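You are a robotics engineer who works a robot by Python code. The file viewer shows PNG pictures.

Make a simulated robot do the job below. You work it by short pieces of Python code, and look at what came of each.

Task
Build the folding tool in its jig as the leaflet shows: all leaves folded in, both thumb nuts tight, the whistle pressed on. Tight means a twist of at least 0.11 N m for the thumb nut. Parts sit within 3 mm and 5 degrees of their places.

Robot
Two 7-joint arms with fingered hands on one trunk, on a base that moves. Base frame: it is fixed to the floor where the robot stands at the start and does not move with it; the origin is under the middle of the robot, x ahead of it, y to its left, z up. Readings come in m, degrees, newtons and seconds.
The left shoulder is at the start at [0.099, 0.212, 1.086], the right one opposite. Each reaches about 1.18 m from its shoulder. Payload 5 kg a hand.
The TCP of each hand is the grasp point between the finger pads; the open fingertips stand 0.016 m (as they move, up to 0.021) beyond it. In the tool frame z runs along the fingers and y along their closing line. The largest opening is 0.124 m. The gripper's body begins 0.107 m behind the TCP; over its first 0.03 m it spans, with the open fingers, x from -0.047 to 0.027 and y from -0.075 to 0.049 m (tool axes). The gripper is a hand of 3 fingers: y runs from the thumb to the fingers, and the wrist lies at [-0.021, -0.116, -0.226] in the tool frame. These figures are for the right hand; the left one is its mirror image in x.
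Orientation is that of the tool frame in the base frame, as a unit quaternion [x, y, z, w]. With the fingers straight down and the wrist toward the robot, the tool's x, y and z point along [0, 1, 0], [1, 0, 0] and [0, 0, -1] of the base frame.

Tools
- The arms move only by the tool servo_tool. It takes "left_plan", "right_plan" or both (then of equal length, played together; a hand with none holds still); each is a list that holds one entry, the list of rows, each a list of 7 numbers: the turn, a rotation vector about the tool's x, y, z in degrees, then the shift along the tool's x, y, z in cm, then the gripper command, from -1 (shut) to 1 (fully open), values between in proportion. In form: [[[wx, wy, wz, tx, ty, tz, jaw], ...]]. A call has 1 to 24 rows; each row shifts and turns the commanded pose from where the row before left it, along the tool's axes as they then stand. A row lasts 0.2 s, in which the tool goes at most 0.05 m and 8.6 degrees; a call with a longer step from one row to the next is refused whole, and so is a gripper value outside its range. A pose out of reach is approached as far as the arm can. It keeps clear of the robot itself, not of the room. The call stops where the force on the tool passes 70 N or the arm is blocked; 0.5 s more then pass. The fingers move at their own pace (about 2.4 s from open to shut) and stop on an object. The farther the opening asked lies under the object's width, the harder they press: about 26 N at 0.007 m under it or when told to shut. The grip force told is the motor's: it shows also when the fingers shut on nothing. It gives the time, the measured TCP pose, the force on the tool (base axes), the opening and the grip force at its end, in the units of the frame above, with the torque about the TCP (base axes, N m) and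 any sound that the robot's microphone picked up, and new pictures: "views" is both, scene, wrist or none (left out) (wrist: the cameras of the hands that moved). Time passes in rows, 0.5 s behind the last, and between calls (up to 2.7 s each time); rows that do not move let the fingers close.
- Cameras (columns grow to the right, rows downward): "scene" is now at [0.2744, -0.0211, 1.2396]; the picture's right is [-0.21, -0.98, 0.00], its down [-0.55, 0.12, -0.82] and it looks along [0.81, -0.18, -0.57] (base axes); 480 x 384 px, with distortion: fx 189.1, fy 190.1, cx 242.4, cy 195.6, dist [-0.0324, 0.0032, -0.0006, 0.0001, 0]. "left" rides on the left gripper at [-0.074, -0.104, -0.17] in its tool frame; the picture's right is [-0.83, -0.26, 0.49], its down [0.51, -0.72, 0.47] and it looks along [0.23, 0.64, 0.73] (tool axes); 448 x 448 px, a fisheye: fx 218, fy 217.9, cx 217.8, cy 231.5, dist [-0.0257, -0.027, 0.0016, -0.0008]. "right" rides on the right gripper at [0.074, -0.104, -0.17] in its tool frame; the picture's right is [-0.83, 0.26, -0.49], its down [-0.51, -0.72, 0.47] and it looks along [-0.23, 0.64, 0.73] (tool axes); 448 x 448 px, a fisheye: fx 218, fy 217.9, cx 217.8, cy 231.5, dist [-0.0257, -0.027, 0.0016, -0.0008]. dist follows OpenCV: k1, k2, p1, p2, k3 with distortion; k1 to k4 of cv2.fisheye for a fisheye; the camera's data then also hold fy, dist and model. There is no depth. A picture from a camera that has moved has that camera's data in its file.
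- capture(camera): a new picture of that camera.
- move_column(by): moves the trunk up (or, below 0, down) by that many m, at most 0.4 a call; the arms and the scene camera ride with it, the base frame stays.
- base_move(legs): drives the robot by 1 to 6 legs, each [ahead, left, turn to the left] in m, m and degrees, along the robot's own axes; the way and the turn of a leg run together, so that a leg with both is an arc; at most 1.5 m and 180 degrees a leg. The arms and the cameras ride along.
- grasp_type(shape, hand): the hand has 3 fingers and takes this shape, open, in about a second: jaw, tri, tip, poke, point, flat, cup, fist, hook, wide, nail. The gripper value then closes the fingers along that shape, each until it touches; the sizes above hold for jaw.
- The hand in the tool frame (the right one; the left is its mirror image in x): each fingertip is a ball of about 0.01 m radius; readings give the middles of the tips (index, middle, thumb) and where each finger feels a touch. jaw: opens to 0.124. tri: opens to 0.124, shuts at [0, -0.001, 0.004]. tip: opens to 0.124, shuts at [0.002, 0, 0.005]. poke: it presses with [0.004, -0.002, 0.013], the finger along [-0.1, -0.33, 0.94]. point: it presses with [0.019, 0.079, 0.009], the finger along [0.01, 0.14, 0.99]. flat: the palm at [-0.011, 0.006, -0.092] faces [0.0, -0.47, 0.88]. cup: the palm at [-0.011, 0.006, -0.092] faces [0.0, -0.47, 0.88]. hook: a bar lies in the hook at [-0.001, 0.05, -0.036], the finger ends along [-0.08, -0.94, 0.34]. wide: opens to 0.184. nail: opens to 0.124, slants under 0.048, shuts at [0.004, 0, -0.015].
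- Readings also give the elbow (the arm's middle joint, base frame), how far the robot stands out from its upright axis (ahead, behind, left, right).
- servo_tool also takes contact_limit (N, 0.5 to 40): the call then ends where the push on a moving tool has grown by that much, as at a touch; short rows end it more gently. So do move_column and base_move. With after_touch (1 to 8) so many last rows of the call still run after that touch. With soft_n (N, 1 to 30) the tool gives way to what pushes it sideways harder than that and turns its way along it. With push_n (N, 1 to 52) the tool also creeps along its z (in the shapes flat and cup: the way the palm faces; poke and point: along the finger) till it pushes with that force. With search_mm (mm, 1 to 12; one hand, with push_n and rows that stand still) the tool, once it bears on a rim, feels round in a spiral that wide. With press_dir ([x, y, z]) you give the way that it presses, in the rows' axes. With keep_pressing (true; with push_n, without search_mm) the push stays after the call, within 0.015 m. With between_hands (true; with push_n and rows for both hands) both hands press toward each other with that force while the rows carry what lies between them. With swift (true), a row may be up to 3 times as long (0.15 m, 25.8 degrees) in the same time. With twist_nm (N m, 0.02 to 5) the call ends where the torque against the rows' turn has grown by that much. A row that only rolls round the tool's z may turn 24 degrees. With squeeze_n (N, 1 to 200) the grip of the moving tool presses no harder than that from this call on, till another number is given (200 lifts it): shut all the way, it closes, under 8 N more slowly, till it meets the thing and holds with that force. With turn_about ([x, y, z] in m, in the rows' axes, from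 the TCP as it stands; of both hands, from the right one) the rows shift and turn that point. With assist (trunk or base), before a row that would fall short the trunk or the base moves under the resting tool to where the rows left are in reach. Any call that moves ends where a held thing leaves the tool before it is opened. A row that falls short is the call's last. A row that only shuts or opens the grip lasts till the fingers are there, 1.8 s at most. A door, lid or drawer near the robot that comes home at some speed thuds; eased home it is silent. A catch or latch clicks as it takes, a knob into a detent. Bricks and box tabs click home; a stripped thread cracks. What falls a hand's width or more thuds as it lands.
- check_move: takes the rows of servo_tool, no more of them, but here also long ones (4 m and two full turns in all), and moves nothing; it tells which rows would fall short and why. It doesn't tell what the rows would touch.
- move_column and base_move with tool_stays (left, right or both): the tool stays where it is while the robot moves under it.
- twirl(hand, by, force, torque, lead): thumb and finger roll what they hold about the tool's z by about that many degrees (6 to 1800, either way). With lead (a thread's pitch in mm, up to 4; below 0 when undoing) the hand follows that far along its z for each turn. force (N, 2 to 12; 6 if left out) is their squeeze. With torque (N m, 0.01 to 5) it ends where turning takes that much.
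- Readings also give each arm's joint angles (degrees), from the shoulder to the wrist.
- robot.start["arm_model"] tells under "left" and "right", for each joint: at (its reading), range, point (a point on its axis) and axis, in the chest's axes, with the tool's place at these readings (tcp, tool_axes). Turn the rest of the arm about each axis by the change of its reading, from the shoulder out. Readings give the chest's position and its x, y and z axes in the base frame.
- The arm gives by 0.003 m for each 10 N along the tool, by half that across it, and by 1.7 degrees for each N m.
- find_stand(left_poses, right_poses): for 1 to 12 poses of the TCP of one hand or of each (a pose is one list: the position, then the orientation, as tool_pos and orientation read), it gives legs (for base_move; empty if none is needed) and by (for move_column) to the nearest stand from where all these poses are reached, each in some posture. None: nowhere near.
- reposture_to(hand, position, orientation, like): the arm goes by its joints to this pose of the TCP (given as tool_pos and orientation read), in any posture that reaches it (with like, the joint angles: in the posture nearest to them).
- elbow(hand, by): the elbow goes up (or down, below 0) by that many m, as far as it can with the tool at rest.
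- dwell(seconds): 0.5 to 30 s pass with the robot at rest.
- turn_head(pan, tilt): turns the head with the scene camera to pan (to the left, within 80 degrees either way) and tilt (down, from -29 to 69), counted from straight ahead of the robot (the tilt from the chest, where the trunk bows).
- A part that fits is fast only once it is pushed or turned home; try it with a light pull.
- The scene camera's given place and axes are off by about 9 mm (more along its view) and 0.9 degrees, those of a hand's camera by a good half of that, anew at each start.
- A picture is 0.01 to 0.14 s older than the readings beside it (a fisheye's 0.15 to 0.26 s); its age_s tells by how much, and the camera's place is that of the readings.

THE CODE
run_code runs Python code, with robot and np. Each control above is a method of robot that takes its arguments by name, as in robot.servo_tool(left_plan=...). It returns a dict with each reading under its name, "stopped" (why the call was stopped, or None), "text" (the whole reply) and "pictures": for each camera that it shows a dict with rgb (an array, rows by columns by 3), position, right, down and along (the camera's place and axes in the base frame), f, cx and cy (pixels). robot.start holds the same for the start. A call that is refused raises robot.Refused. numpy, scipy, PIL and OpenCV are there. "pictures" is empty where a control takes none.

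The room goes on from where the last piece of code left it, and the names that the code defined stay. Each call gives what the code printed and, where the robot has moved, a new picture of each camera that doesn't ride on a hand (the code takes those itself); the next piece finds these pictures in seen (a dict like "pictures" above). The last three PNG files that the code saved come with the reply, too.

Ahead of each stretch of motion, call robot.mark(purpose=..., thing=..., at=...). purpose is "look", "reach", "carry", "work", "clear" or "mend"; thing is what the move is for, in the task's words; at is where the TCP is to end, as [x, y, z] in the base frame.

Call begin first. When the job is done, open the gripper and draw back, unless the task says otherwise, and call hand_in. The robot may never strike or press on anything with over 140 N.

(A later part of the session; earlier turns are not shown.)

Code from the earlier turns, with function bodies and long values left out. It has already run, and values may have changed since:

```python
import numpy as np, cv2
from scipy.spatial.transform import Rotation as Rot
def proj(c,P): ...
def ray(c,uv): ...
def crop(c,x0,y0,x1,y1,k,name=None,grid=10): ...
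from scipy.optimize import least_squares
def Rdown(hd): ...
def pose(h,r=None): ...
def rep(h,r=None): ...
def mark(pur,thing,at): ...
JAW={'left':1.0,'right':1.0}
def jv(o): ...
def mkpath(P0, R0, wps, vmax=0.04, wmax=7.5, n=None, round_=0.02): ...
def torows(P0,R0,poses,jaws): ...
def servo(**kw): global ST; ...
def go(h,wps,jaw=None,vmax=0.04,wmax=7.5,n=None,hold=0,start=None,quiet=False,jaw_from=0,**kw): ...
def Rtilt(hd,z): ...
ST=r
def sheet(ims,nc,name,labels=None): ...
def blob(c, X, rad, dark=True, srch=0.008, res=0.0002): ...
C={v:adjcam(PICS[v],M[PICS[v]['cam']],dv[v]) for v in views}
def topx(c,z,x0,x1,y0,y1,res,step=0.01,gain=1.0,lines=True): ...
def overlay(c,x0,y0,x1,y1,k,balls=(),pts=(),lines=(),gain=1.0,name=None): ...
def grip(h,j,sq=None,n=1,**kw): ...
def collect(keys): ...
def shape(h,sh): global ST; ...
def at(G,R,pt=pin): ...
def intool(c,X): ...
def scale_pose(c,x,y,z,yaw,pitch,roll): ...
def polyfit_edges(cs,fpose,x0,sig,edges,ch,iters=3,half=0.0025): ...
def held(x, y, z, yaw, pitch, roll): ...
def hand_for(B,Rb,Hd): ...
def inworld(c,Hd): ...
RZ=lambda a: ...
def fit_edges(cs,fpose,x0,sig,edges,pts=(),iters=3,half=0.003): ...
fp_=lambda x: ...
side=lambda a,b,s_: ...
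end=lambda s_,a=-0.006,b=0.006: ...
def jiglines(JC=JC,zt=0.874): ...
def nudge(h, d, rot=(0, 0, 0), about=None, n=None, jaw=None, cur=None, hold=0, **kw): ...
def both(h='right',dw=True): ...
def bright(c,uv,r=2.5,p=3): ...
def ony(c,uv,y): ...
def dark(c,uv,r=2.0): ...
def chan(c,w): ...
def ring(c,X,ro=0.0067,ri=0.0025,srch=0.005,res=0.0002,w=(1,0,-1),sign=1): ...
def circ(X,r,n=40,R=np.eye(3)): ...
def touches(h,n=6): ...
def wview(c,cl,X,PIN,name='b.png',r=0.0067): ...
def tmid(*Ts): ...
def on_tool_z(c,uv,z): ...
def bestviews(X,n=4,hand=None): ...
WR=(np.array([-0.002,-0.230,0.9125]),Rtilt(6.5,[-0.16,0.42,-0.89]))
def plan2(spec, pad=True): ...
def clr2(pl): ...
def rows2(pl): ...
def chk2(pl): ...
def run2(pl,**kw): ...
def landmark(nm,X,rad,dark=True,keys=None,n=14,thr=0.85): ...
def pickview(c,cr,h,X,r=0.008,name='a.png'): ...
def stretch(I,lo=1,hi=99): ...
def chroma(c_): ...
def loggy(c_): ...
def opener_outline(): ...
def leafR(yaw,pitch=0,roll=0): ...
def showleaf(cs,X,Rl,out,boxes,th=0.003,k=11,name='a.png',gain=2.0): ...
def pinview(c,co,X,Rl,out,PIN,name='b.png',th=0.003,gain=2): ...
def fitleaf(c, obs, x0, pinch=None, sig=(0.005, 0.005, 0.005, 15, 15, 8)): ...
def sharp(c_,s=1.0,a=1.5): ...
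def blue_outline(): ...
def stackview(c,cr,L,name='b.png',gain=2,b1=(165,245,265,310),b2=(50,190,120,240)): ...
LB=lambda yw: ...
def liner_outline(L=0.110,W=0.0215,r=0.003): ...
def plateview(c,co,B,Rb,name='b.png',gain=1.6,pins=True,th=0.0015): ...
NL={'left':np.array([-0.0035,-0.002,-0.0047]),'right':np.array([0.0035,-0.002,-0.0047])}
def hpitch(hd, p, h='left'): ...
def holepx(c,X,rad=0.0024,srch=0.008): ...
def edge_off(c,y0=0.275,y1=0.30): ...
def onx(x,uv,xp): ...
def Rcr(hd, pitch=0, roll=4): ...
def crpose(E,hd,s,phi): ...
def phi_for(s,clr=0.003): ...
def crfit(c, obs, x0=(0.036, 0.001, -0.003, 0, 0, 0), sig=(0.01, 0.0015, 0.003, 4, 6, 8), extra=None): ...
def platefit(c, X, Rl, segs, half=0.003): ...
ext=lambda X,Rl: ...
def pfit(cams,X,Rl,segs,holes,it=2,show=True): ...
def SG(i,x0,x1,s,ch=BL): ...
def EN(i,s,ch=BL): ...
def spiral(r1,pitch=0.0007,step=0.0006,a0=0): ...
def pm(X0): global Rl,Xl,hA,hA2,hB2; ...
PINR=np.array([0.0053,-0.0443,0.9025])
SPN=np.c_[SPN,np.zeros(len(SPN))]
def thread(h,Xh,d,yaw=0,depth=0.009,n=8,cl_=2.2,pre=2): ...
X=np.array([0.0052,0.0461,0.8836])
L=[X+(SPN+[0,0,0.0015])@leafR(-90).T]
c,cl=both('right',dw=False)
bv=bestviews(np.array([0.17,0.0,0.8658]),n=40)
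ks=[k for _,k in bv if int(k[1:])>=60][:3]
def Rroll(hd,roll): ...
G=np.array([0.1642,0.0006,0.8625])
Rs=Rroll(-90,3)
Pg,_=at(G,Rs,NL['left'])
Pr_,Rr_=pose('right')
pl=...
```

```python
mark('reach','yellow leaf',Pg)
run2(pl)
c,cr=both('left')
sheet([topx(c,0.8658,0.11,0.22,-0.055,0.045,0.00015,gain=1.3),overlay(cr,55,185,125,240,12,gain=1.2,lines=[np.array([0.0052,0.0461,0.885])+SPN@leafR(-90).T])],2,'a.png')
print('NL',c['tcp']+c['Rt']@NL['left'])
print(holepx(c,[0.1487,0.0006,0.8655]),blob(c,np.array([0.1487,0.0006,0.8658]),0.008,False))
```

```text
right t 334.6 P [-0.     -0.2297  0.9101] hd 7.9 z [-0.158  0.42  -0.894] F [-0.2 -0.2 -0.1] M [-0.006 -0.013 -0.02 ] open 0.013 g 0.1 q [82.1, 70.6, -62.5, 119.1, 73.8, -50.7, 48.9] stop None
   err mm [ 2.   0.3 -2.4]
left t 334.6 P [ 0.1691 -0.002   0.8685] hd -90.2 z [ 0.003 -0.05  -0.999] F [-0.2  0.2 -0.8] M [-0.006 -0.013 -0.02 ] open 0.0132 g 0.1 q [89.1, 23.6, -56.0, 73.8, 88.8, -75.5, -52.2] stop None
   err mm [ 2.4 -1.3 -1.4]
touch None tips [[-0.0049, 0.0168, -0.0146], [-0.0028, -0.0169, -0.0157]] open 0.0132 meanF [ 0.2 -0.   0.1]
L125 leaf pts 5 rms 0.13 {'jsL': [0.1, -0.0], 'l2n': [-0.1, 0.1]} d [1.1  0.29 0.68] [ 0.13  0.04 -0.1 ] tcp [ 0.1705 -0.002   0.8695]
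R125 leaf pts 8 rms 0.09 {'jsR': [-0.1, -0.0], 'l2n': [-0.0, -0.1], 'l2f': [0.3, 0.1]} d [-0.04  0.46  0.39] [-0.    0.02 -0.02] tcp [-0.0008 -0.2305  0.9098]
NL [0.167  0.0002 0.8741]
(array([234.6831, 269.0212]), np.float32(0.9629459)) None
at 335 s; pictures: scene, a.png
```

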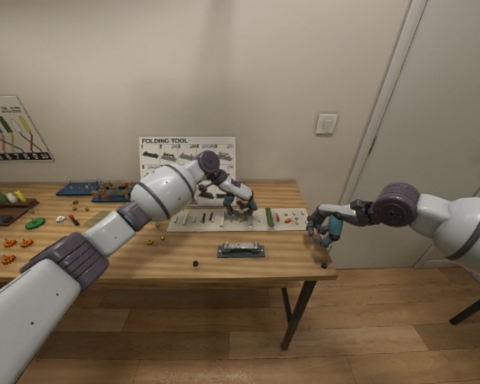

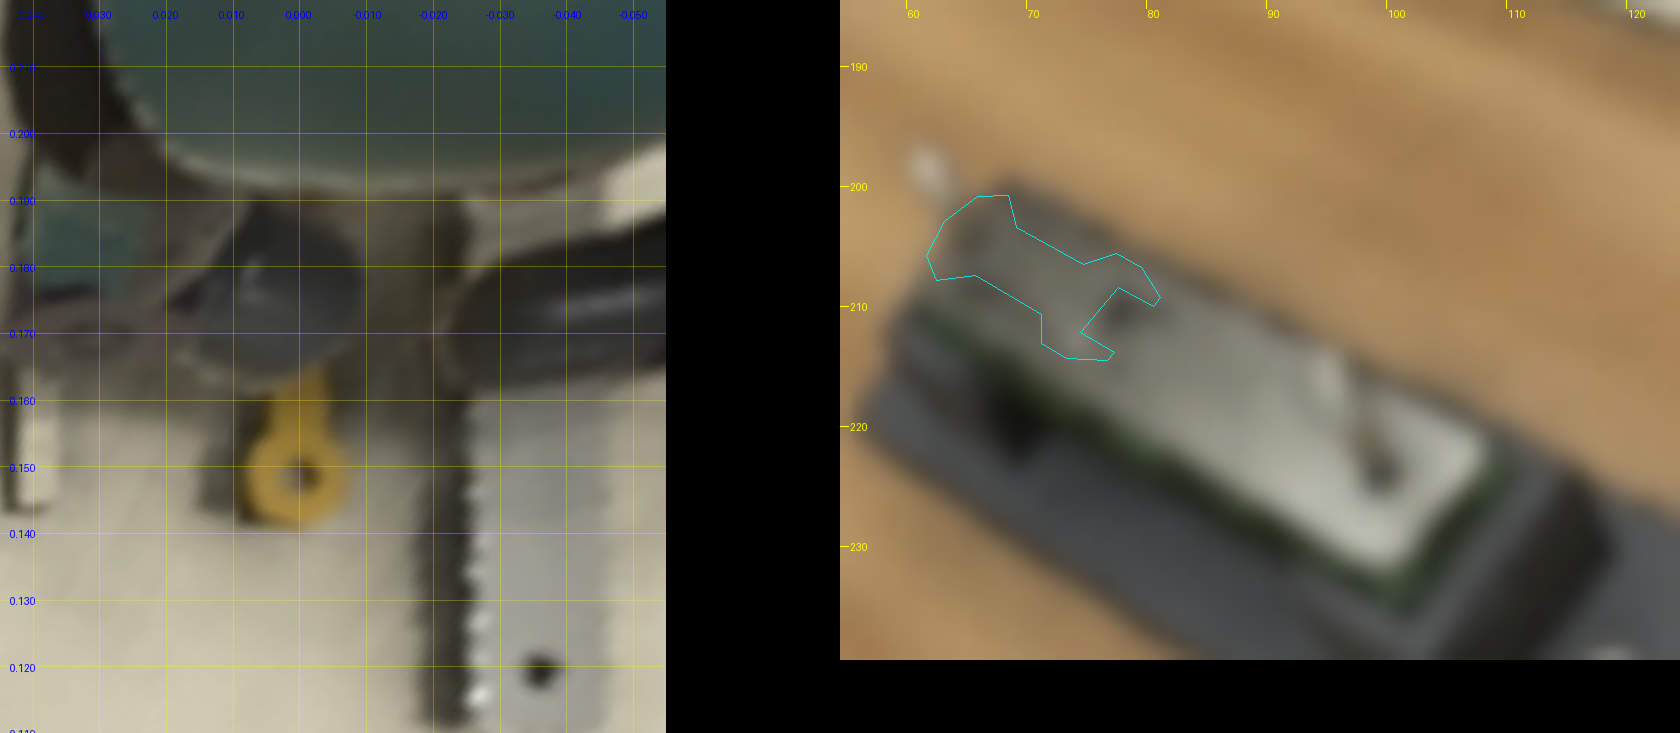

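```python
NL={'left':np.array([-0.0035,-0.0012,-0.0047]),'right':np.array([0.0035,-0.0012,-0.0047])}
G=np.array([0.1648,0.0003,0.8623]);d=G-(c['tcp']+c['Rt']@NL['left']);print(d)
P0,R0=pose('left')
r=go('left',[(P0+[d[0],d[1],-0.006],R0),(P0+d,R0)],n=5,contact_limit=2.5)
c,cr=both('left',dw=False)
print('NL',c['tcp']+c['Rt']@NL['left'])
topx(c,0.8658,0.11,0.22,-0.055,0.045,0.00015,gain=1.3).save('a.png')
```

```text
[-0.0022  0.0009 -0.0118]
left t 336.6 P [ 0.1667 -0.0015  0.8578] hd -90.1 z [ 0.001 -0.047 -0.999] F [-0.8 -0.4  0.7] M [-0.013  0.006  0.   ] open 0.0132 g 0.2 q [88.2, 23.6, -56.1, 73.8, 88.4, -74.9, -52.6] stop None
   err mm [-0.1 -0.5  1. ] deg [-0. -0. -0.] rows 5
touch None tips [[-0.0049, 0.0168, -0.0146], [-0.0028, -0.0169, -0.0157]] open 0.0132 meanF None
L126 leaf pts 4 rms 0.16 {'jsL': [0.0, 0.0], 'l2n': [0.0, 0.1]} d [1.78 0.42 0.18] [ 0.08 -0.04 -0.11] tcp [ 0.1685 -0.0019  0.8575]
R126 leaf pts 9 rms 0.13 {'jsR': [-0.1, -0.1], 'l2n': [-0.2, -0.0], 'l2f': [0.4, 0.3]} d [-0.2   0.43  0.16] [ 0.02  0.04 -0.05] tcp [-0.001  -0.2305  0.9097]
NL [ 0.165  -0.0005  0.8621]
at 337 s; pictures: scene, a.png
```

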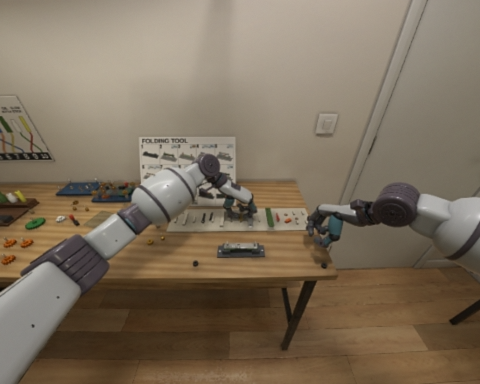

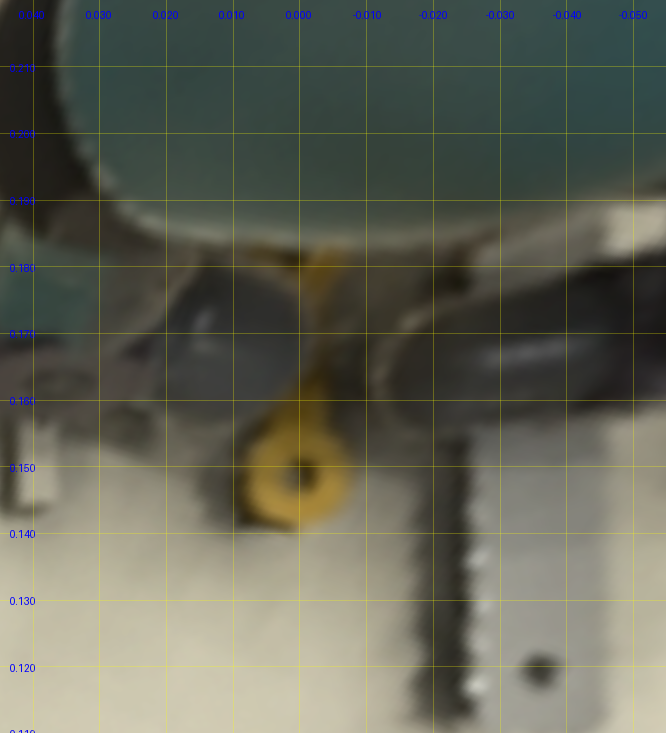

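```python
r=grip('left',-1,7.5)
if 0.0012<r['left_opening']<0.006:
    P0,R0=pose('left')
    hin=np.array([-0.0198,-0.001,-0.0066]);Rh=Rroll(0,3);Ph=PINR+[0,0,0.0065]-Rh@hin
    wp=[(P0+[0,0,0.02],R0),(np.array([0.10,-0.012,0.912]),Rroll(-60,3)),(np.array([0.015,-0.023,0.916]),Rroll(-5,3)),(Ph+[-0.001,0,0],Rh)]
    mark('carry','yellow leaf',Ph)
    r=go('left',wp,vmax=0.022)
c,cr=both('left')
YEL=np.r_[[[8*np.cos(a),8*np.sin(a)] for a in np.radians(np.linspace(31,329,15))],[[28.5,-4.15]],[[34.3+7*np.cos(a),7*np.sin(a)] for a in np.radians(np.linspace(-143,143,13))],[[6.9,4.15]]]/1000.;YEL=np.c_[YEL,np.zeros(len(YEL))]
X=c['tcp']+c['Rt']@hin;print(X)
pinview(c,cr,X,leafR(90),YEL,PINR,gain=1.4)
```

```text
left t 337.9 P [ 0.1666 -0.0011  0.858 ] hd -90.1 z [ 0.001 -0.049 -0.999] F [-0.8  1.4  1.5] M [-0.004  0.009  0.01 ] open 0.0016 g 7.3 q [88.2, 23.6, -56.0, 73.8, 88.4, -74.9, -52.6] stop None
   tips [[-0.0062, 0.0104, -0.0143], [0.0136, -0.0039, -0.0615], [-0.0031, -0.0128, -0.017]] ['left_touch: [[-0.0022, 0.0021, -0.0075], -, [-0.002, -0.0047, -0.0078]]']
left t 341.6 P [ 0.0071 -0.0267  0.9026] hd 0.5 z [ 0.052 -0.006 -0.999] F [-0.7 -0.8  0.5] M [0.021 0.03  0.01 ] open 0.0001 g 7.9 q [78.3, 26.0, -61.0, 121.8, 21.8, -102.6, 67.5] stop None
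   err mm [ 1.4 -2.2  0.1] deg [-0.36  0.05  0.46] rows 16
touch [[-0.0016, 0.0009, -0.0067], None, [-0.0033, -0.0046, -0.0117]] tips [[-0.007, 0.008, -0.014], [-0.0031, -0.0092, -0.0169]] open 0.0001 meanF [-0.1  0.  -0.2]
L127 leaf pts 32 rms 0.15 {'jsR': [-0.0, 0.1], 'nutL': [-0.1, -0.1], 'l2n': [-0.1, -0.3]} d [ 0.48  0.72 -0.04] [-0.02  0.25  0.02] tcp [ 0.0074 -0.0256  0.9025]
R127 leaf pts 18 rms 0.11 {'jsR': [-0.2, -0.1], 'l2n': [0.1, 0.1], 'l2f': [0.1, -0.3]} d [0.3  0.61 0.4 ] [-0.02  0.04 -0.  ] tcp [-0.0005 -0.2304  0.9103]
[ 0.0062 -0.0454  0.9091]
at 342 s; pictures: scene, b.png
```

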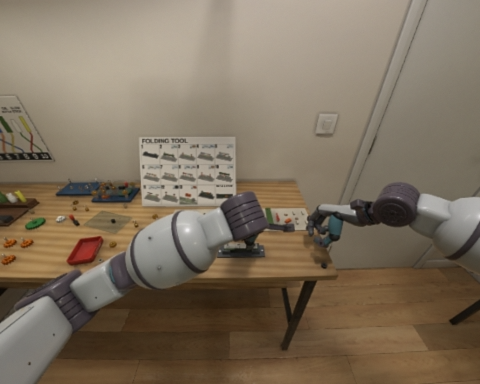

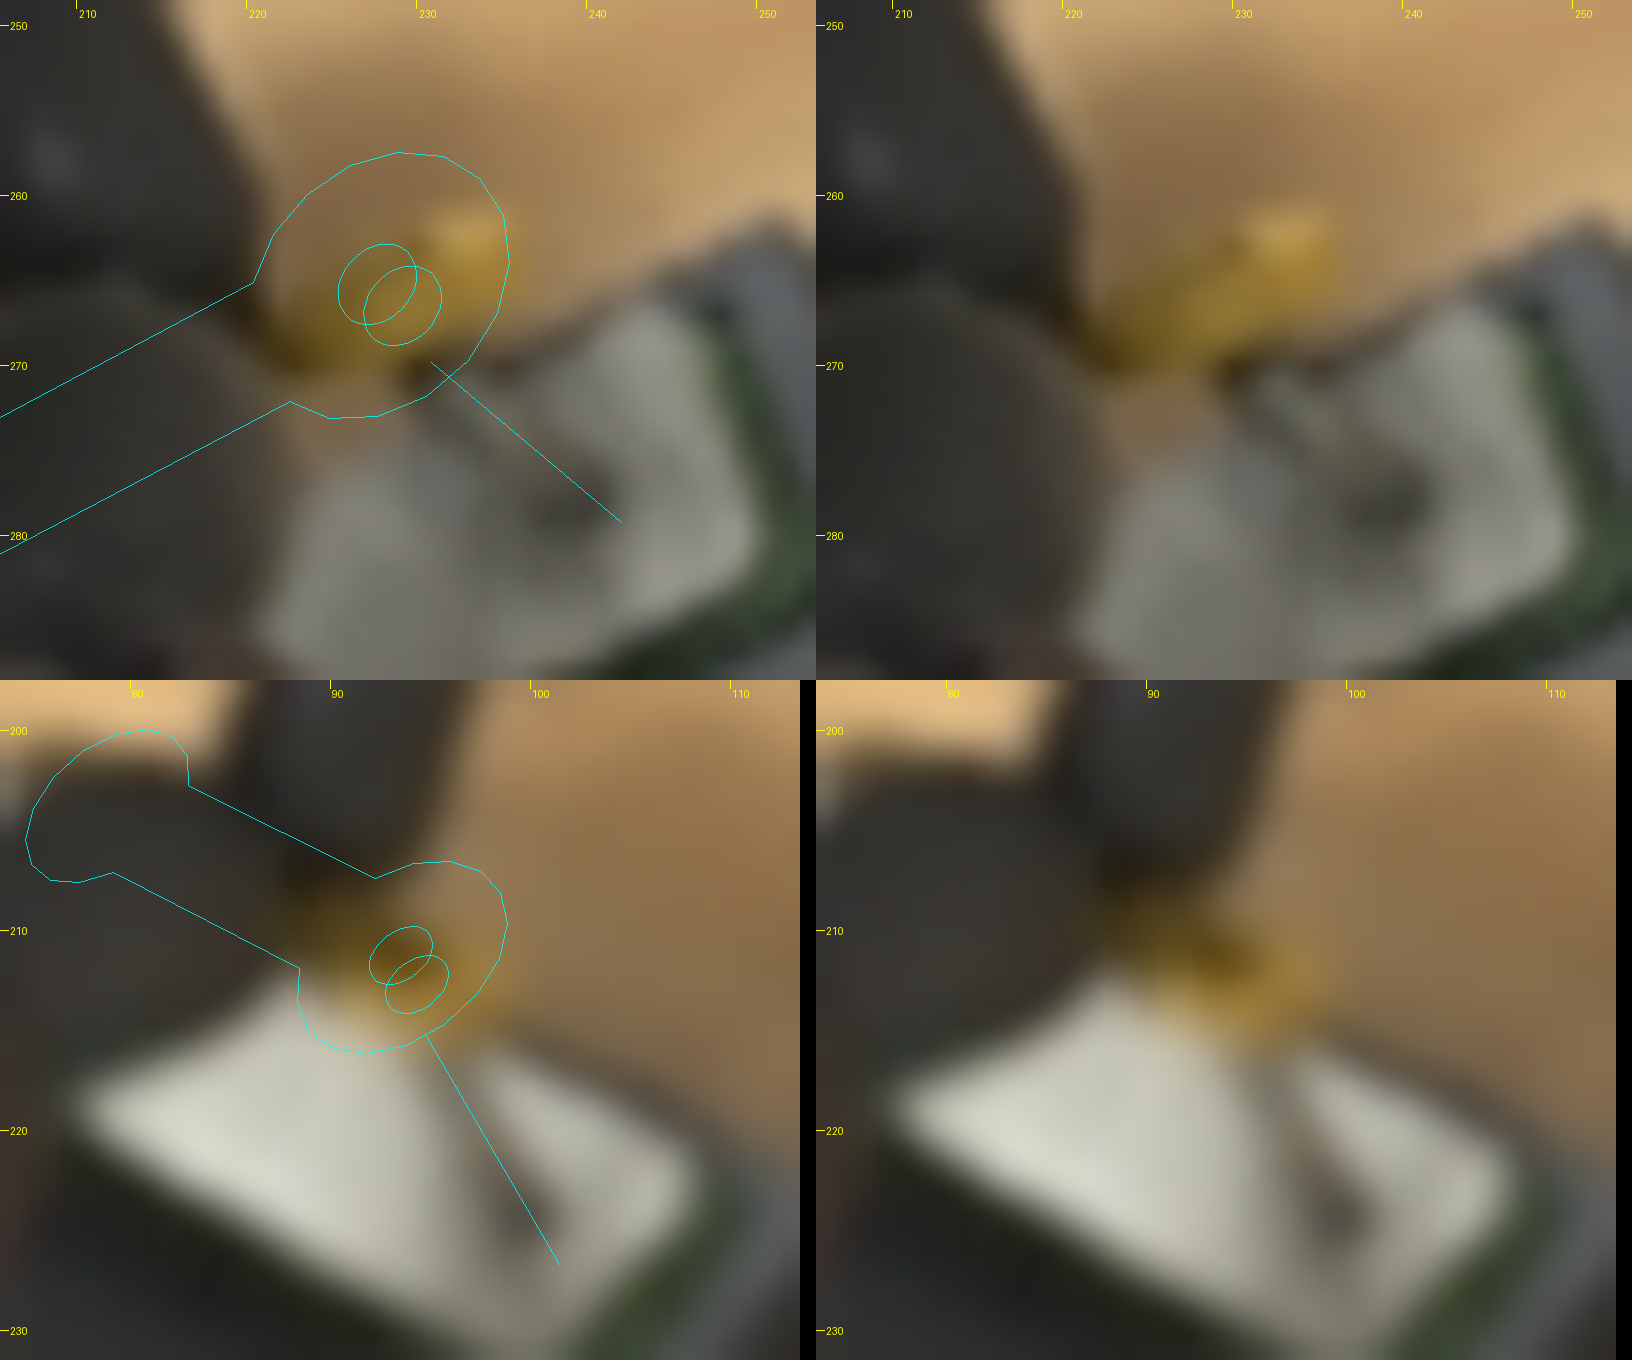

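```python
P0,R0=pose('left')
Pt=np.array([0.012,0.197,0.8505]);Rt_=Rdown(0)
mark('mend','yellow leaf',Pt)
ps=mkpath(P0,R0,[(P0+[0,0.01,0.011],R0),(np.array([0.008,0.10,0.914]),Rt_),(Pt+[0,-0.005,0.02],Rt_),(Pt,Rt_)],vmax=0.035)
r=servo(left_plan=[torows(P0,R0,ps,[-1]*len(ps))],squeeze_n=4);rep('left');print(len(ps),ST.get('left_touch'))
c,cr=both('left',dw=False)
overlay(c,185,235,255,305,12,gain=1.8).save('a.png')
```

```text
left t 344.4 P [0.0101 0.1987 0.851 ] hd -0.1 z [-0.004  0.001 -1.   ] F [-0.7  0.2 -0.1] M [-0.006 -0.013 -0.01 ] open 0.0001 g 3.9 q [67.2, 52.6, -50.0, 125.0, 33.0, -82.6, 57.6] stop None
10 [[-0.0017, 0.0006, -0.0068], None, [-0.0014, -0.0042, -0.0108]]
touch [[-0.0017, 0.0006, -0.0068], None, [-0.0014, -0.0042, -0.0108]] tips [[-0.007, 0.008, -0.014], [-0.0032, -0.0103, -0.0167]] open 0.0001 meanF None
L128 leaf pts 0 rms None {'jsL': [-0.1, -0.4], 'nutL': [0.1, 0.2]} d [ 0.49 -0.66  5.11] [-0.24 -0.04  0.33] tcp [0.0104 0.1978 0.8556]
R128 leaf pts 18 rms 0.12 {'jsR': [-0.1, -0.0], 'l2n': [0.3, -0.2], 'l2f': [-0.2, 0.1]} d [0.42 0.59 0.3 ] [ 0.    0.03 -0.01] tcp [-0.0004 -0.2304  0.9103]
at 344 s; pictures: scene, a.png
```

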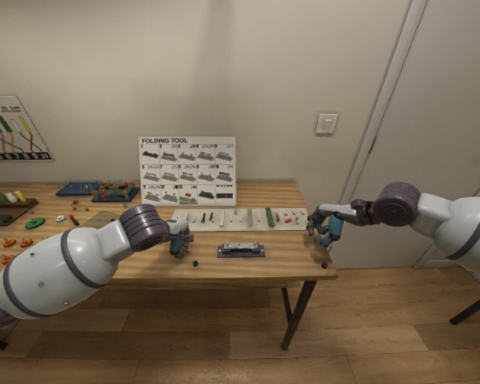

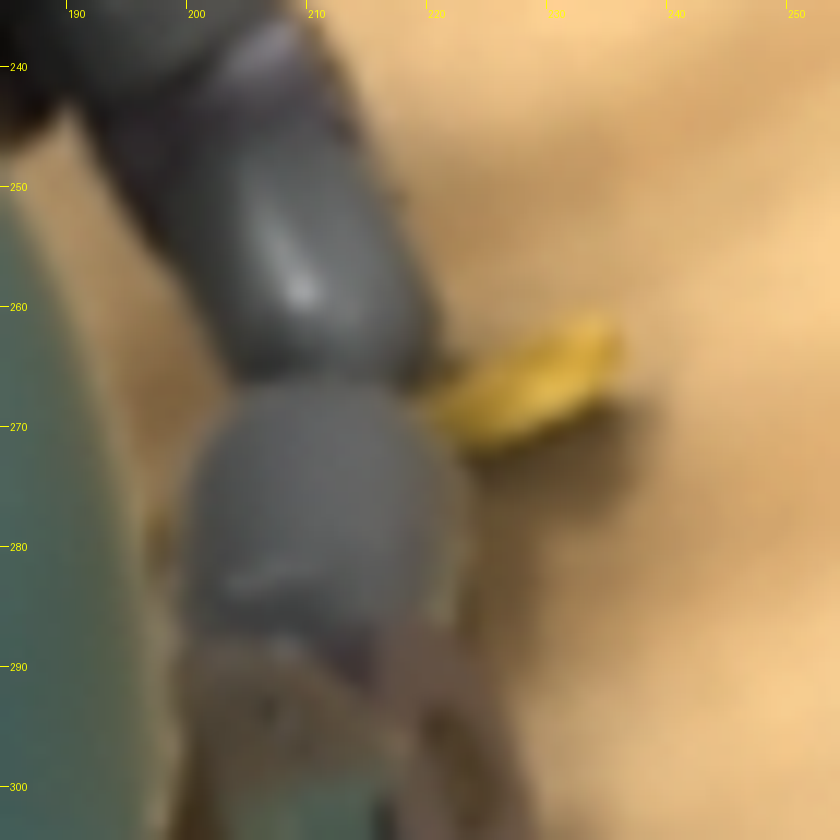

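```python
r=nudge('left',[-0.001,0,-0.0008],n=2,jaw=jv(0.015))
c,cr=both('left')
sheet([overlay(c,185,235,255,305,11,gain=1.5),topx(c,0.8527,-0.025,0.045,0.16,0.23,0.0001,gain=1.5)],2,'a.png')
print('NL',c['tcp']+c['Rt']@NL['left'])
```

```text
left t 345.7 P [0.0098 0.1982 0.8511] hd 0.2 z [-0.003 -0.001 -1.   ] F [ 0.4  0.4 -0.3] M [ 0.006  0.013 -0.03 ] open 0.0148 g 0.0 q [67.2, 52.6, -50.0, 125.0, 32.9, -82.6, 57.7] stop None
touch None tips [[-0.0044, 0.0184, -0.0138], [-0.0034, -0.0186, -0.017]] open 0.0149 meanF [ 0.2 -0.3  0.2]
L129 leaf pts 84 rms 0.07 {'jsL': [-0.9, -0.3], 'nutL': [-0.0, 0.1], 'l2n': [0.2, 0.0]} d [ 0.74  1.03 -0.26] [-0.    0.08 -0.01] tcp [0.0105 0.199  0.8504]
R129 leaf pts 19 rms 0.12 {'jsR': [-0.1, -0.2], 'l2n': [-0.0, 0.0], 'l2f': [0.1, 0.3]} d [0.06 0.55 0.14] [ 0.01  0.04 -0.04] tcp [-0.0008 -0.2305  0.9101]
NL [0.0093 0.1955 0.8551]
at 346 s; pictures: scene, a.png
```

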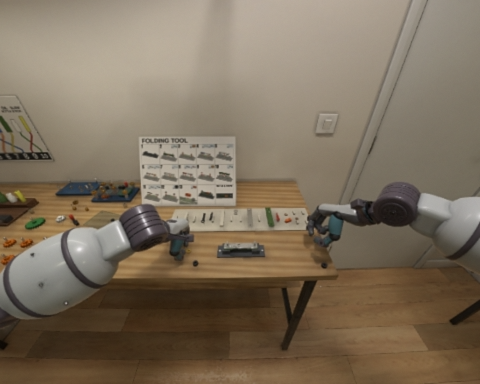

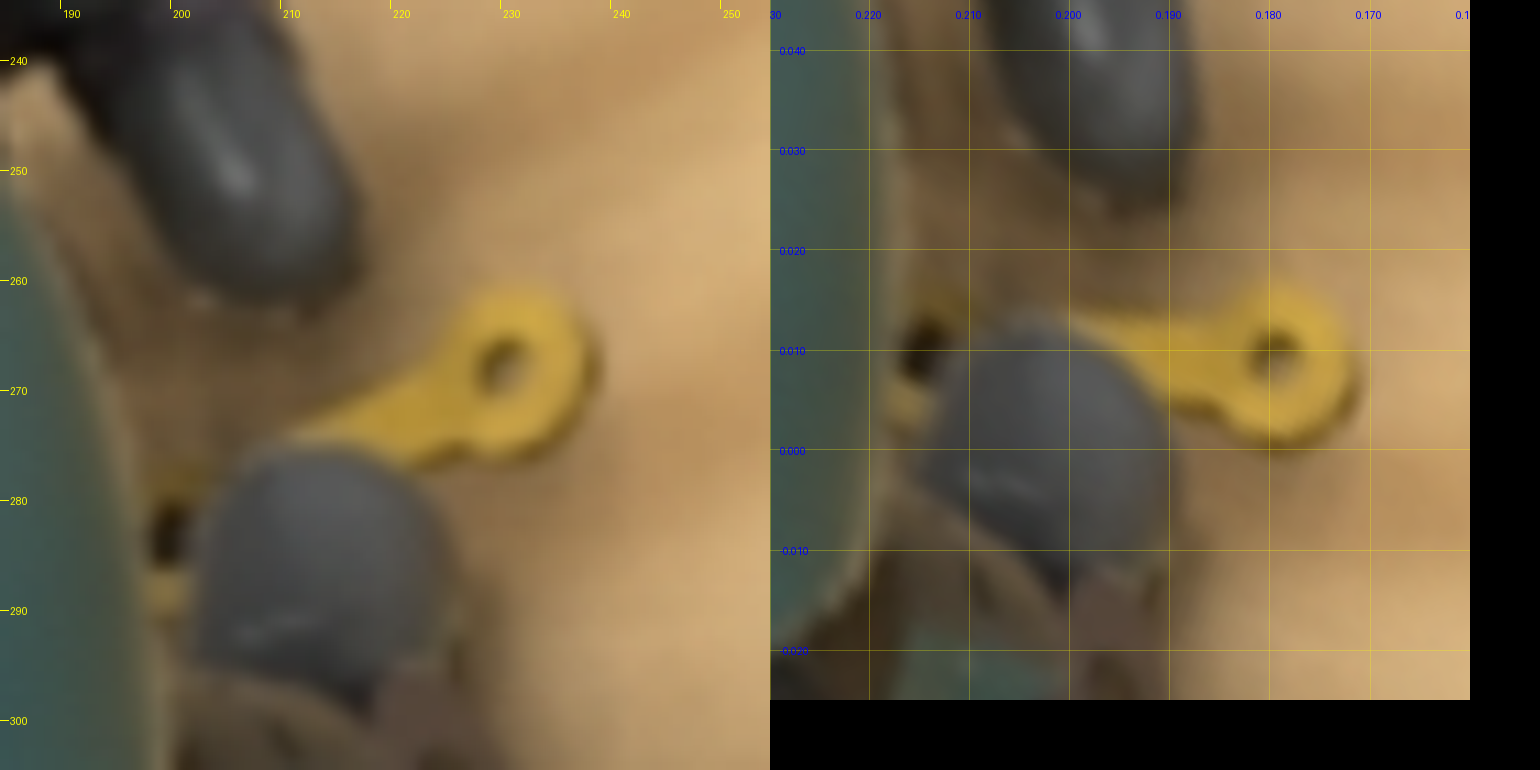

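```python
mark('reach','yellow leaf',np.array([0.0102,0.1985,0.845]))
r=nudge('left',[-0.0003,-0.0005,-0.004],n=2,contact_limit=2.5)
r=grip('left',JAW['left'],n=4,push_n=3)
if pose('left')[0][2]<0.8468:
    r=grip('left',-1,5,push_n=3)
    if 0.002<r['left_opening']<0.006:
        mark('carry','yellow leaf',Ph)
        r=nudge('left',[0,0,0.016],n=3);print(ST.get('left_touch'))
c,cr=both('left',dw=False)
overlay(c,185,235,255,305,11,gain=1.5).save('a.png')
```

```text
left t 347.0 P [0.0107 0.1984 0.8465] hd 0.2 z [-0.003 -0.001 -1.   ] F [ 0.7  0.8 -0.2] M [-0.007  0.019  0.04 ] open 0.015 g 0.1 q [67.0, 52.4, -50.1, 124.8, 32.5, -82.4, 57.7] stop None
left t 348.1 P [0.0092 0.1982 0.8458] hd 0.2 z [-0.001 -0.004 -1.   ] F [ 1.5 -0.3  2.6] M [-0.024 -0.02   0.02 ] open 0.0153 g 0.0 q [66.8, 52.4, -50.1, 124.8, 32.3, -82.2, 57.8] stop None
   tips [[-0.0044, 0.0184, -0.0138], [0.013, -0.0037, -0.0567], [-0.0034, -0.0186, -0.017]] ['left_touch: [[-0.0103, 0.0113, -0.0051], -, -]']
left t 349.6 P [0.0093 0.1986 0.8449] hd 0.2 z [-0.003 -0.001 -1.   ] F [0.  1.  1.2] M [-0.015 -0.017 -0.01 ] open 0.0033 g 4.9 q [66.8, 52.5, -50.1, 124.8, 32.4, -82.2, 57.8] stop None
   tips [[-0.0068, 0.0106, -0.015], [0.0124, -0.0046, -0.0627], [-0.0029, -0.0136, -0.0171]] ['left_touch: [[-0.0013, 0.0053, -0.0073], -, [0.0005, -0.0061, -0.0067]]']
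left t 350.6 P [0.01   0.1974 0.8612] hd 0.1 z [-0.004 -0.002 -1.   ] F [ 0.3 -1.2  0.6] M [-0.039 -0.037 -0.01 ] open 0.0021 g 5.4 q [67.8, 52.4, -49.3, 125.5, 33.8, -83.7, 57.4] stop None
[[-0.0007, 0.0029, -0.0071], None, [0.0024, -0.0054, -0.006]]
touch [[-0.0007, 0.0029, -0.0071], None, [0.0024, -0.0054, -0.006]] tips [[-0.0053, 0.0104, -0.0154], [-0.0029, -0.0138, -0.0167]] open 0.0021 meanF None
L130 leaf pts 86 rms 0.08 {'jsL': [-0.7, -0.3], 'nutL': [0.0, 0.1], 'l2n': [0.2, -0.0]} d [-0.23  0.37 -1.27] [0.02 0.13 0.03] tcp [0.0103 0.1984 0.8596]
R130 leaf pts 19 rms 0.13 {'jsR': [-0.1, -0.1], 'l2n': [0.2, -0.0], 'l2f': [-0.0, 0.1]} d [0.25 0.61 0.23] [-0.    0.03 -0.02] tcp [-0.0006 -0.2304  0.9102]
at 351 s; pictures: scene, a.png
```

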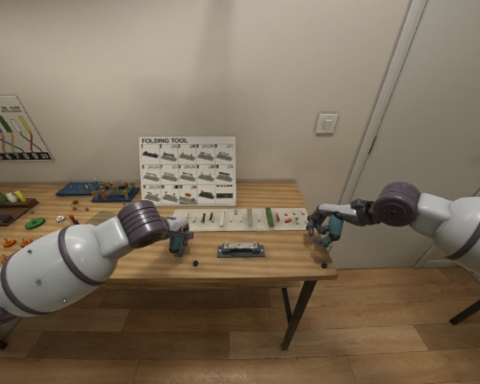

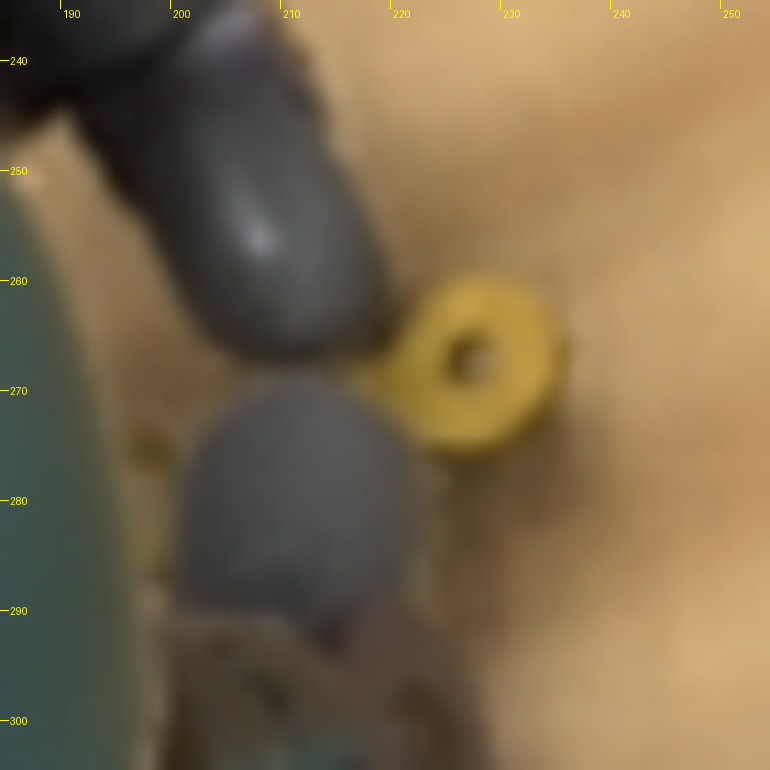

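```python
def ontz(x,uv,z):
    o=intool(x,x['position']);v=x['Rt'].T@ray(x,uv);return o+v*(z-o[2])/v[2]
hin=ontz(c,(227.5,267.5),-0.0063);print(hin)
P0,R0=pose('left')
Rh=Rdown(-2);Ph=PINR+[0,0,0.006]-Rh@hin
wp=[(np.array([0.009,0.13,0.908]),Rdown(0)),(np.array([0.007,0.02,0.913]),Rh),(Ph+[-0.001,0,0],Rh)]
mark('carry','yellow leaf',Ph)
r=go('left',wp,vmax=0.028)
c,cr=both('left')
X=c['tcp']+c['Rt']@hin;print(X)
pinview(c,cr,X,leafR(90),YEL,PINR,gain=1.4)
```

```text
[-0.0183 -0.0019 -0.0063]
left t 353.3 P [ 0.0049 -0.0252  0.9017] hd -2.1 z [ 0.002  0.003 -1.   ] F [ 1.  -0.9 -0.7] M [ 0.005 -0.041  0.01 ] open 0.0021 g 5.1 q [78.7, 25.8, -59.7, 120.8, 25.4, -102.6, 64.9] stop None
   err mm [-2.   0.9 -0.5] deg [ 0.19 -0.13 -0.07] rows 11
touch [[-0.0003, 0.0027, -0.0072], None, [0.0027, -0.0046, -0.0069]] tips [[-0.0053, 0.0104, -0.0154], [-0.0029, -0.0138, -0.0167]] open 0.0021 meanF [-0.3  0.4 -0.1]
L131 leaf pts 33 rms 0.13 {'jsR': [-0.1, -0.1], 'nutL': [-0.0, -0.1], 'l2n': [-0.0, 0.0]} d [ 0.8  -0.11 -0.06] [0.04 0.06 0.07] tcp [ 0.0062 -0.0252  0.9018]
R131 leaf pts 19 rms 0.12 {'jsR': [-0.1, -0.1], 'l2n': [-0.0, 0.1], 'l2f': [0.1, -0.0]} d [0.02 0.46 0.23] [-0.01  0.02 -0.03] tcp [-0.0008 -0.2306  0.9102]
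[ 0.0036 -0.0435  0.9081]
at 354 s; pictures: scene, b.png
```

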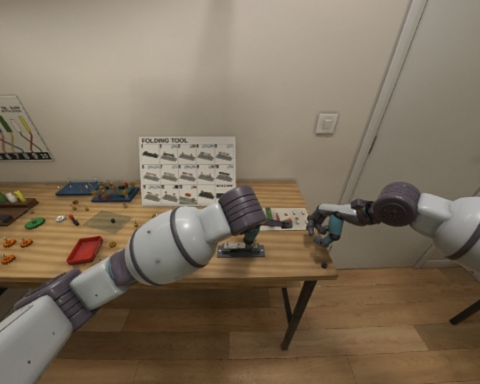

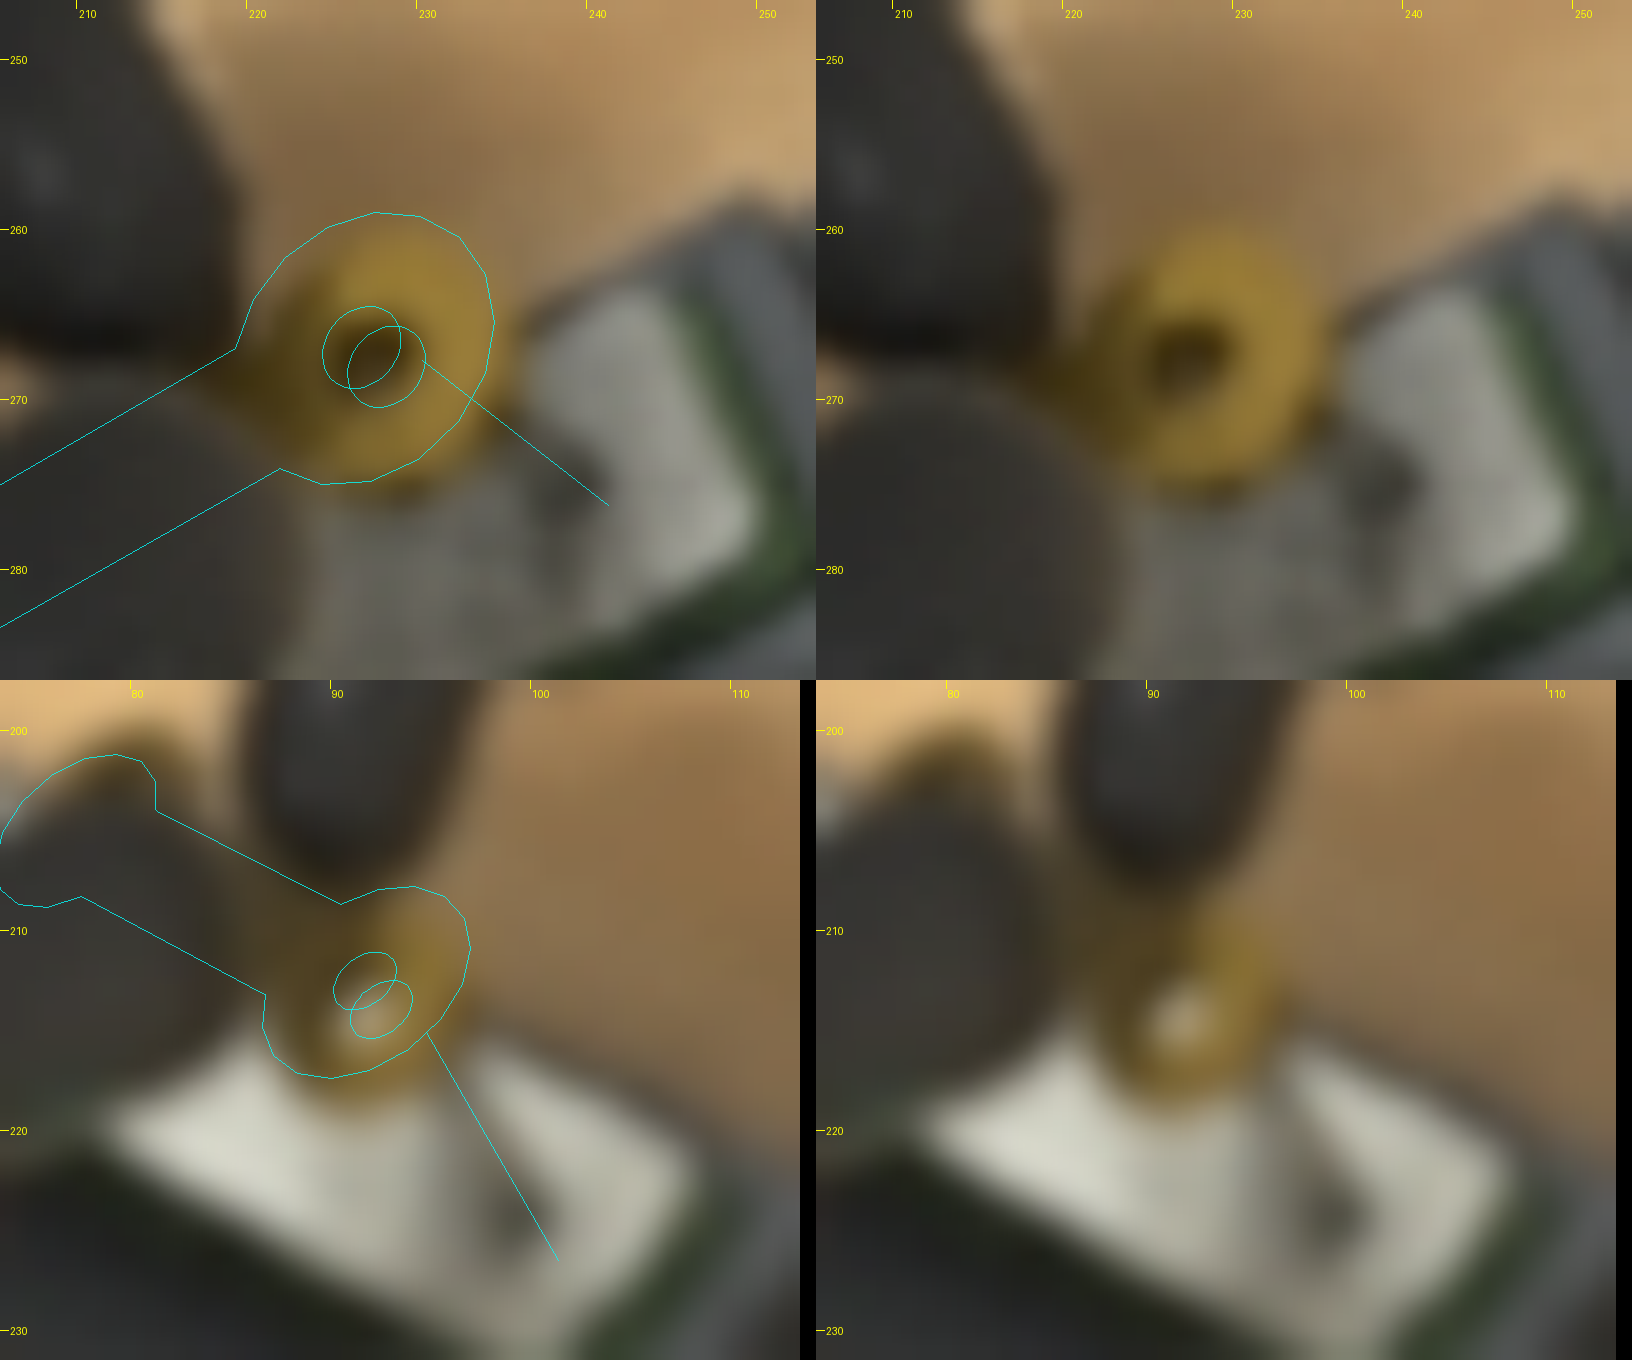

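```python
from scipy.spatial import ConvexHull
def discfit(cams,pts,holes,X,ypr,pinch=None,discs=((0,0.0078),(0.0343,0.007)),th=0.003,sig=(0.005,0.005,0.005,10,10,12)):
    # pts: (cam index, disc index, uv, sigma): points on the silhouette of a round end
    x0=np.r_[X,ypr];sig=np.array(sig,float);t=np.linspace(0,2*np.pi,72,endpoint=False)
    def f(x):
        Rl=leafR(*x[3:6]);o=[];H={}
        for i,k,uv,sg in pts:
            if (i,k) not in H:
                ring=np.c_[discs[k][0]+discs[k][1]*np.cos(t),discs[k][1]*np.sin(t),0*t];q=proj(cams[i],x[:3]+np.r_[ring+[0,0,th/2],ring-[0,0,th/2]]@Rl.T);H[i,k]=ConvexHull(q).equations
            o.append((H[i,k][:,:2]@np.array(uv)+H[i,k][:,2]).max()/sg)
        for i,m,uv,sg in holes: o+=list((proj(cams[i],x[:3]+Rl@np.array(m))-uv)/sg)
        if pinch is not None:
            q=Rl.T@(cams[0]['tcp']+cams[0]['Rt']@pinch-x[:3]);o+=[q[1]/0.0007,q[2]/0.0007]
        return np.r_[o,(x-x0)/sig]
    r_=least_squares(f,x0,x_scale=sig,diff_step=None);sd=np.sqrt(np.diag(np.linalg.inv(r_.jac.T@r_.jac)));k=np.array([1e3]*3+[1]*3)
    print('fit',(r_.x*k).round(1),'sd',(sd*k).round(1),'res',r_.fun[:-6].round(1));return r_.x[:3],leafR(*r_.x[3:6])
def yel(cc): 
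    a=cc['rgb'].astype(float);return (a[...,0]+a[...,1]-2.4*a[...,2])/(a.sum(2)+30)
def showf(g,x0,y0,x1,y1,k,lo=None,hi=None):
    s=g[y0:y1,x0:x1];lo=np.percentile(s,1) if lo is None else lo;hi=np.percentile(s,99) if hi is None else hi
    return crop(np.repeat(np.clip((g-lo)/(hi-lo)*255,0,255).astype(np.uint8)[...,None],3,2),x0,y0,x1,y1,k,grid=5)
sheet([showf(yel(c),192,252,242,292,18),showf(yel(cr),70,193,110,228,20)],2,'a.png')
pts=[(0,0,(229.5,260.0),0.4),(0,0,(228,276.2),0.4),(0,0,(235.8,267),0.4),(0,0,(222.8,262.7),0.5),(1,0,(94,208.3),0.5),(1,0,(91.3,219.6),0.4),(1,0,(97.2,212),0.5),(1,0,(87.3,215),0.5),(1,1,(81,200.2),0.5),(1,1,(83.3,203),0.5)]
Xs,Rs_=discfit([c,cr],pts,[(0,(0,0,0),np.array([227.7,267.8]),0.4),(1,(0,0,0),np.array([91.9,214.0]),0.4)],X,[90,0,0],pinch=np.array([0,-0.001,-0.0067]))
print('hole-pin',((Xs-PINR)*1000).round(2),intool(c,Xs))
pinview(c,cr,Xs,Rs_,YEL,PINR,gain=1.4)
```

```text
fit [  3.3 -43.3 907.4  85.4  -2.2   1.9] sd [0.4 0.3 0.6 1.2 2.1 4.4] res [-0.2 -0.4 -0.8 -0.5  0.3  1.1 -0.7 -1.2 -0.6  0.4  0.3  0.7  0.6 -0.7 -0.5  0.7]
hole-pin [-1.97  0.98  4.86] [-0.0182 -0.0022 -0.0056]
at 354 s; pictures: a.png, b.png
```

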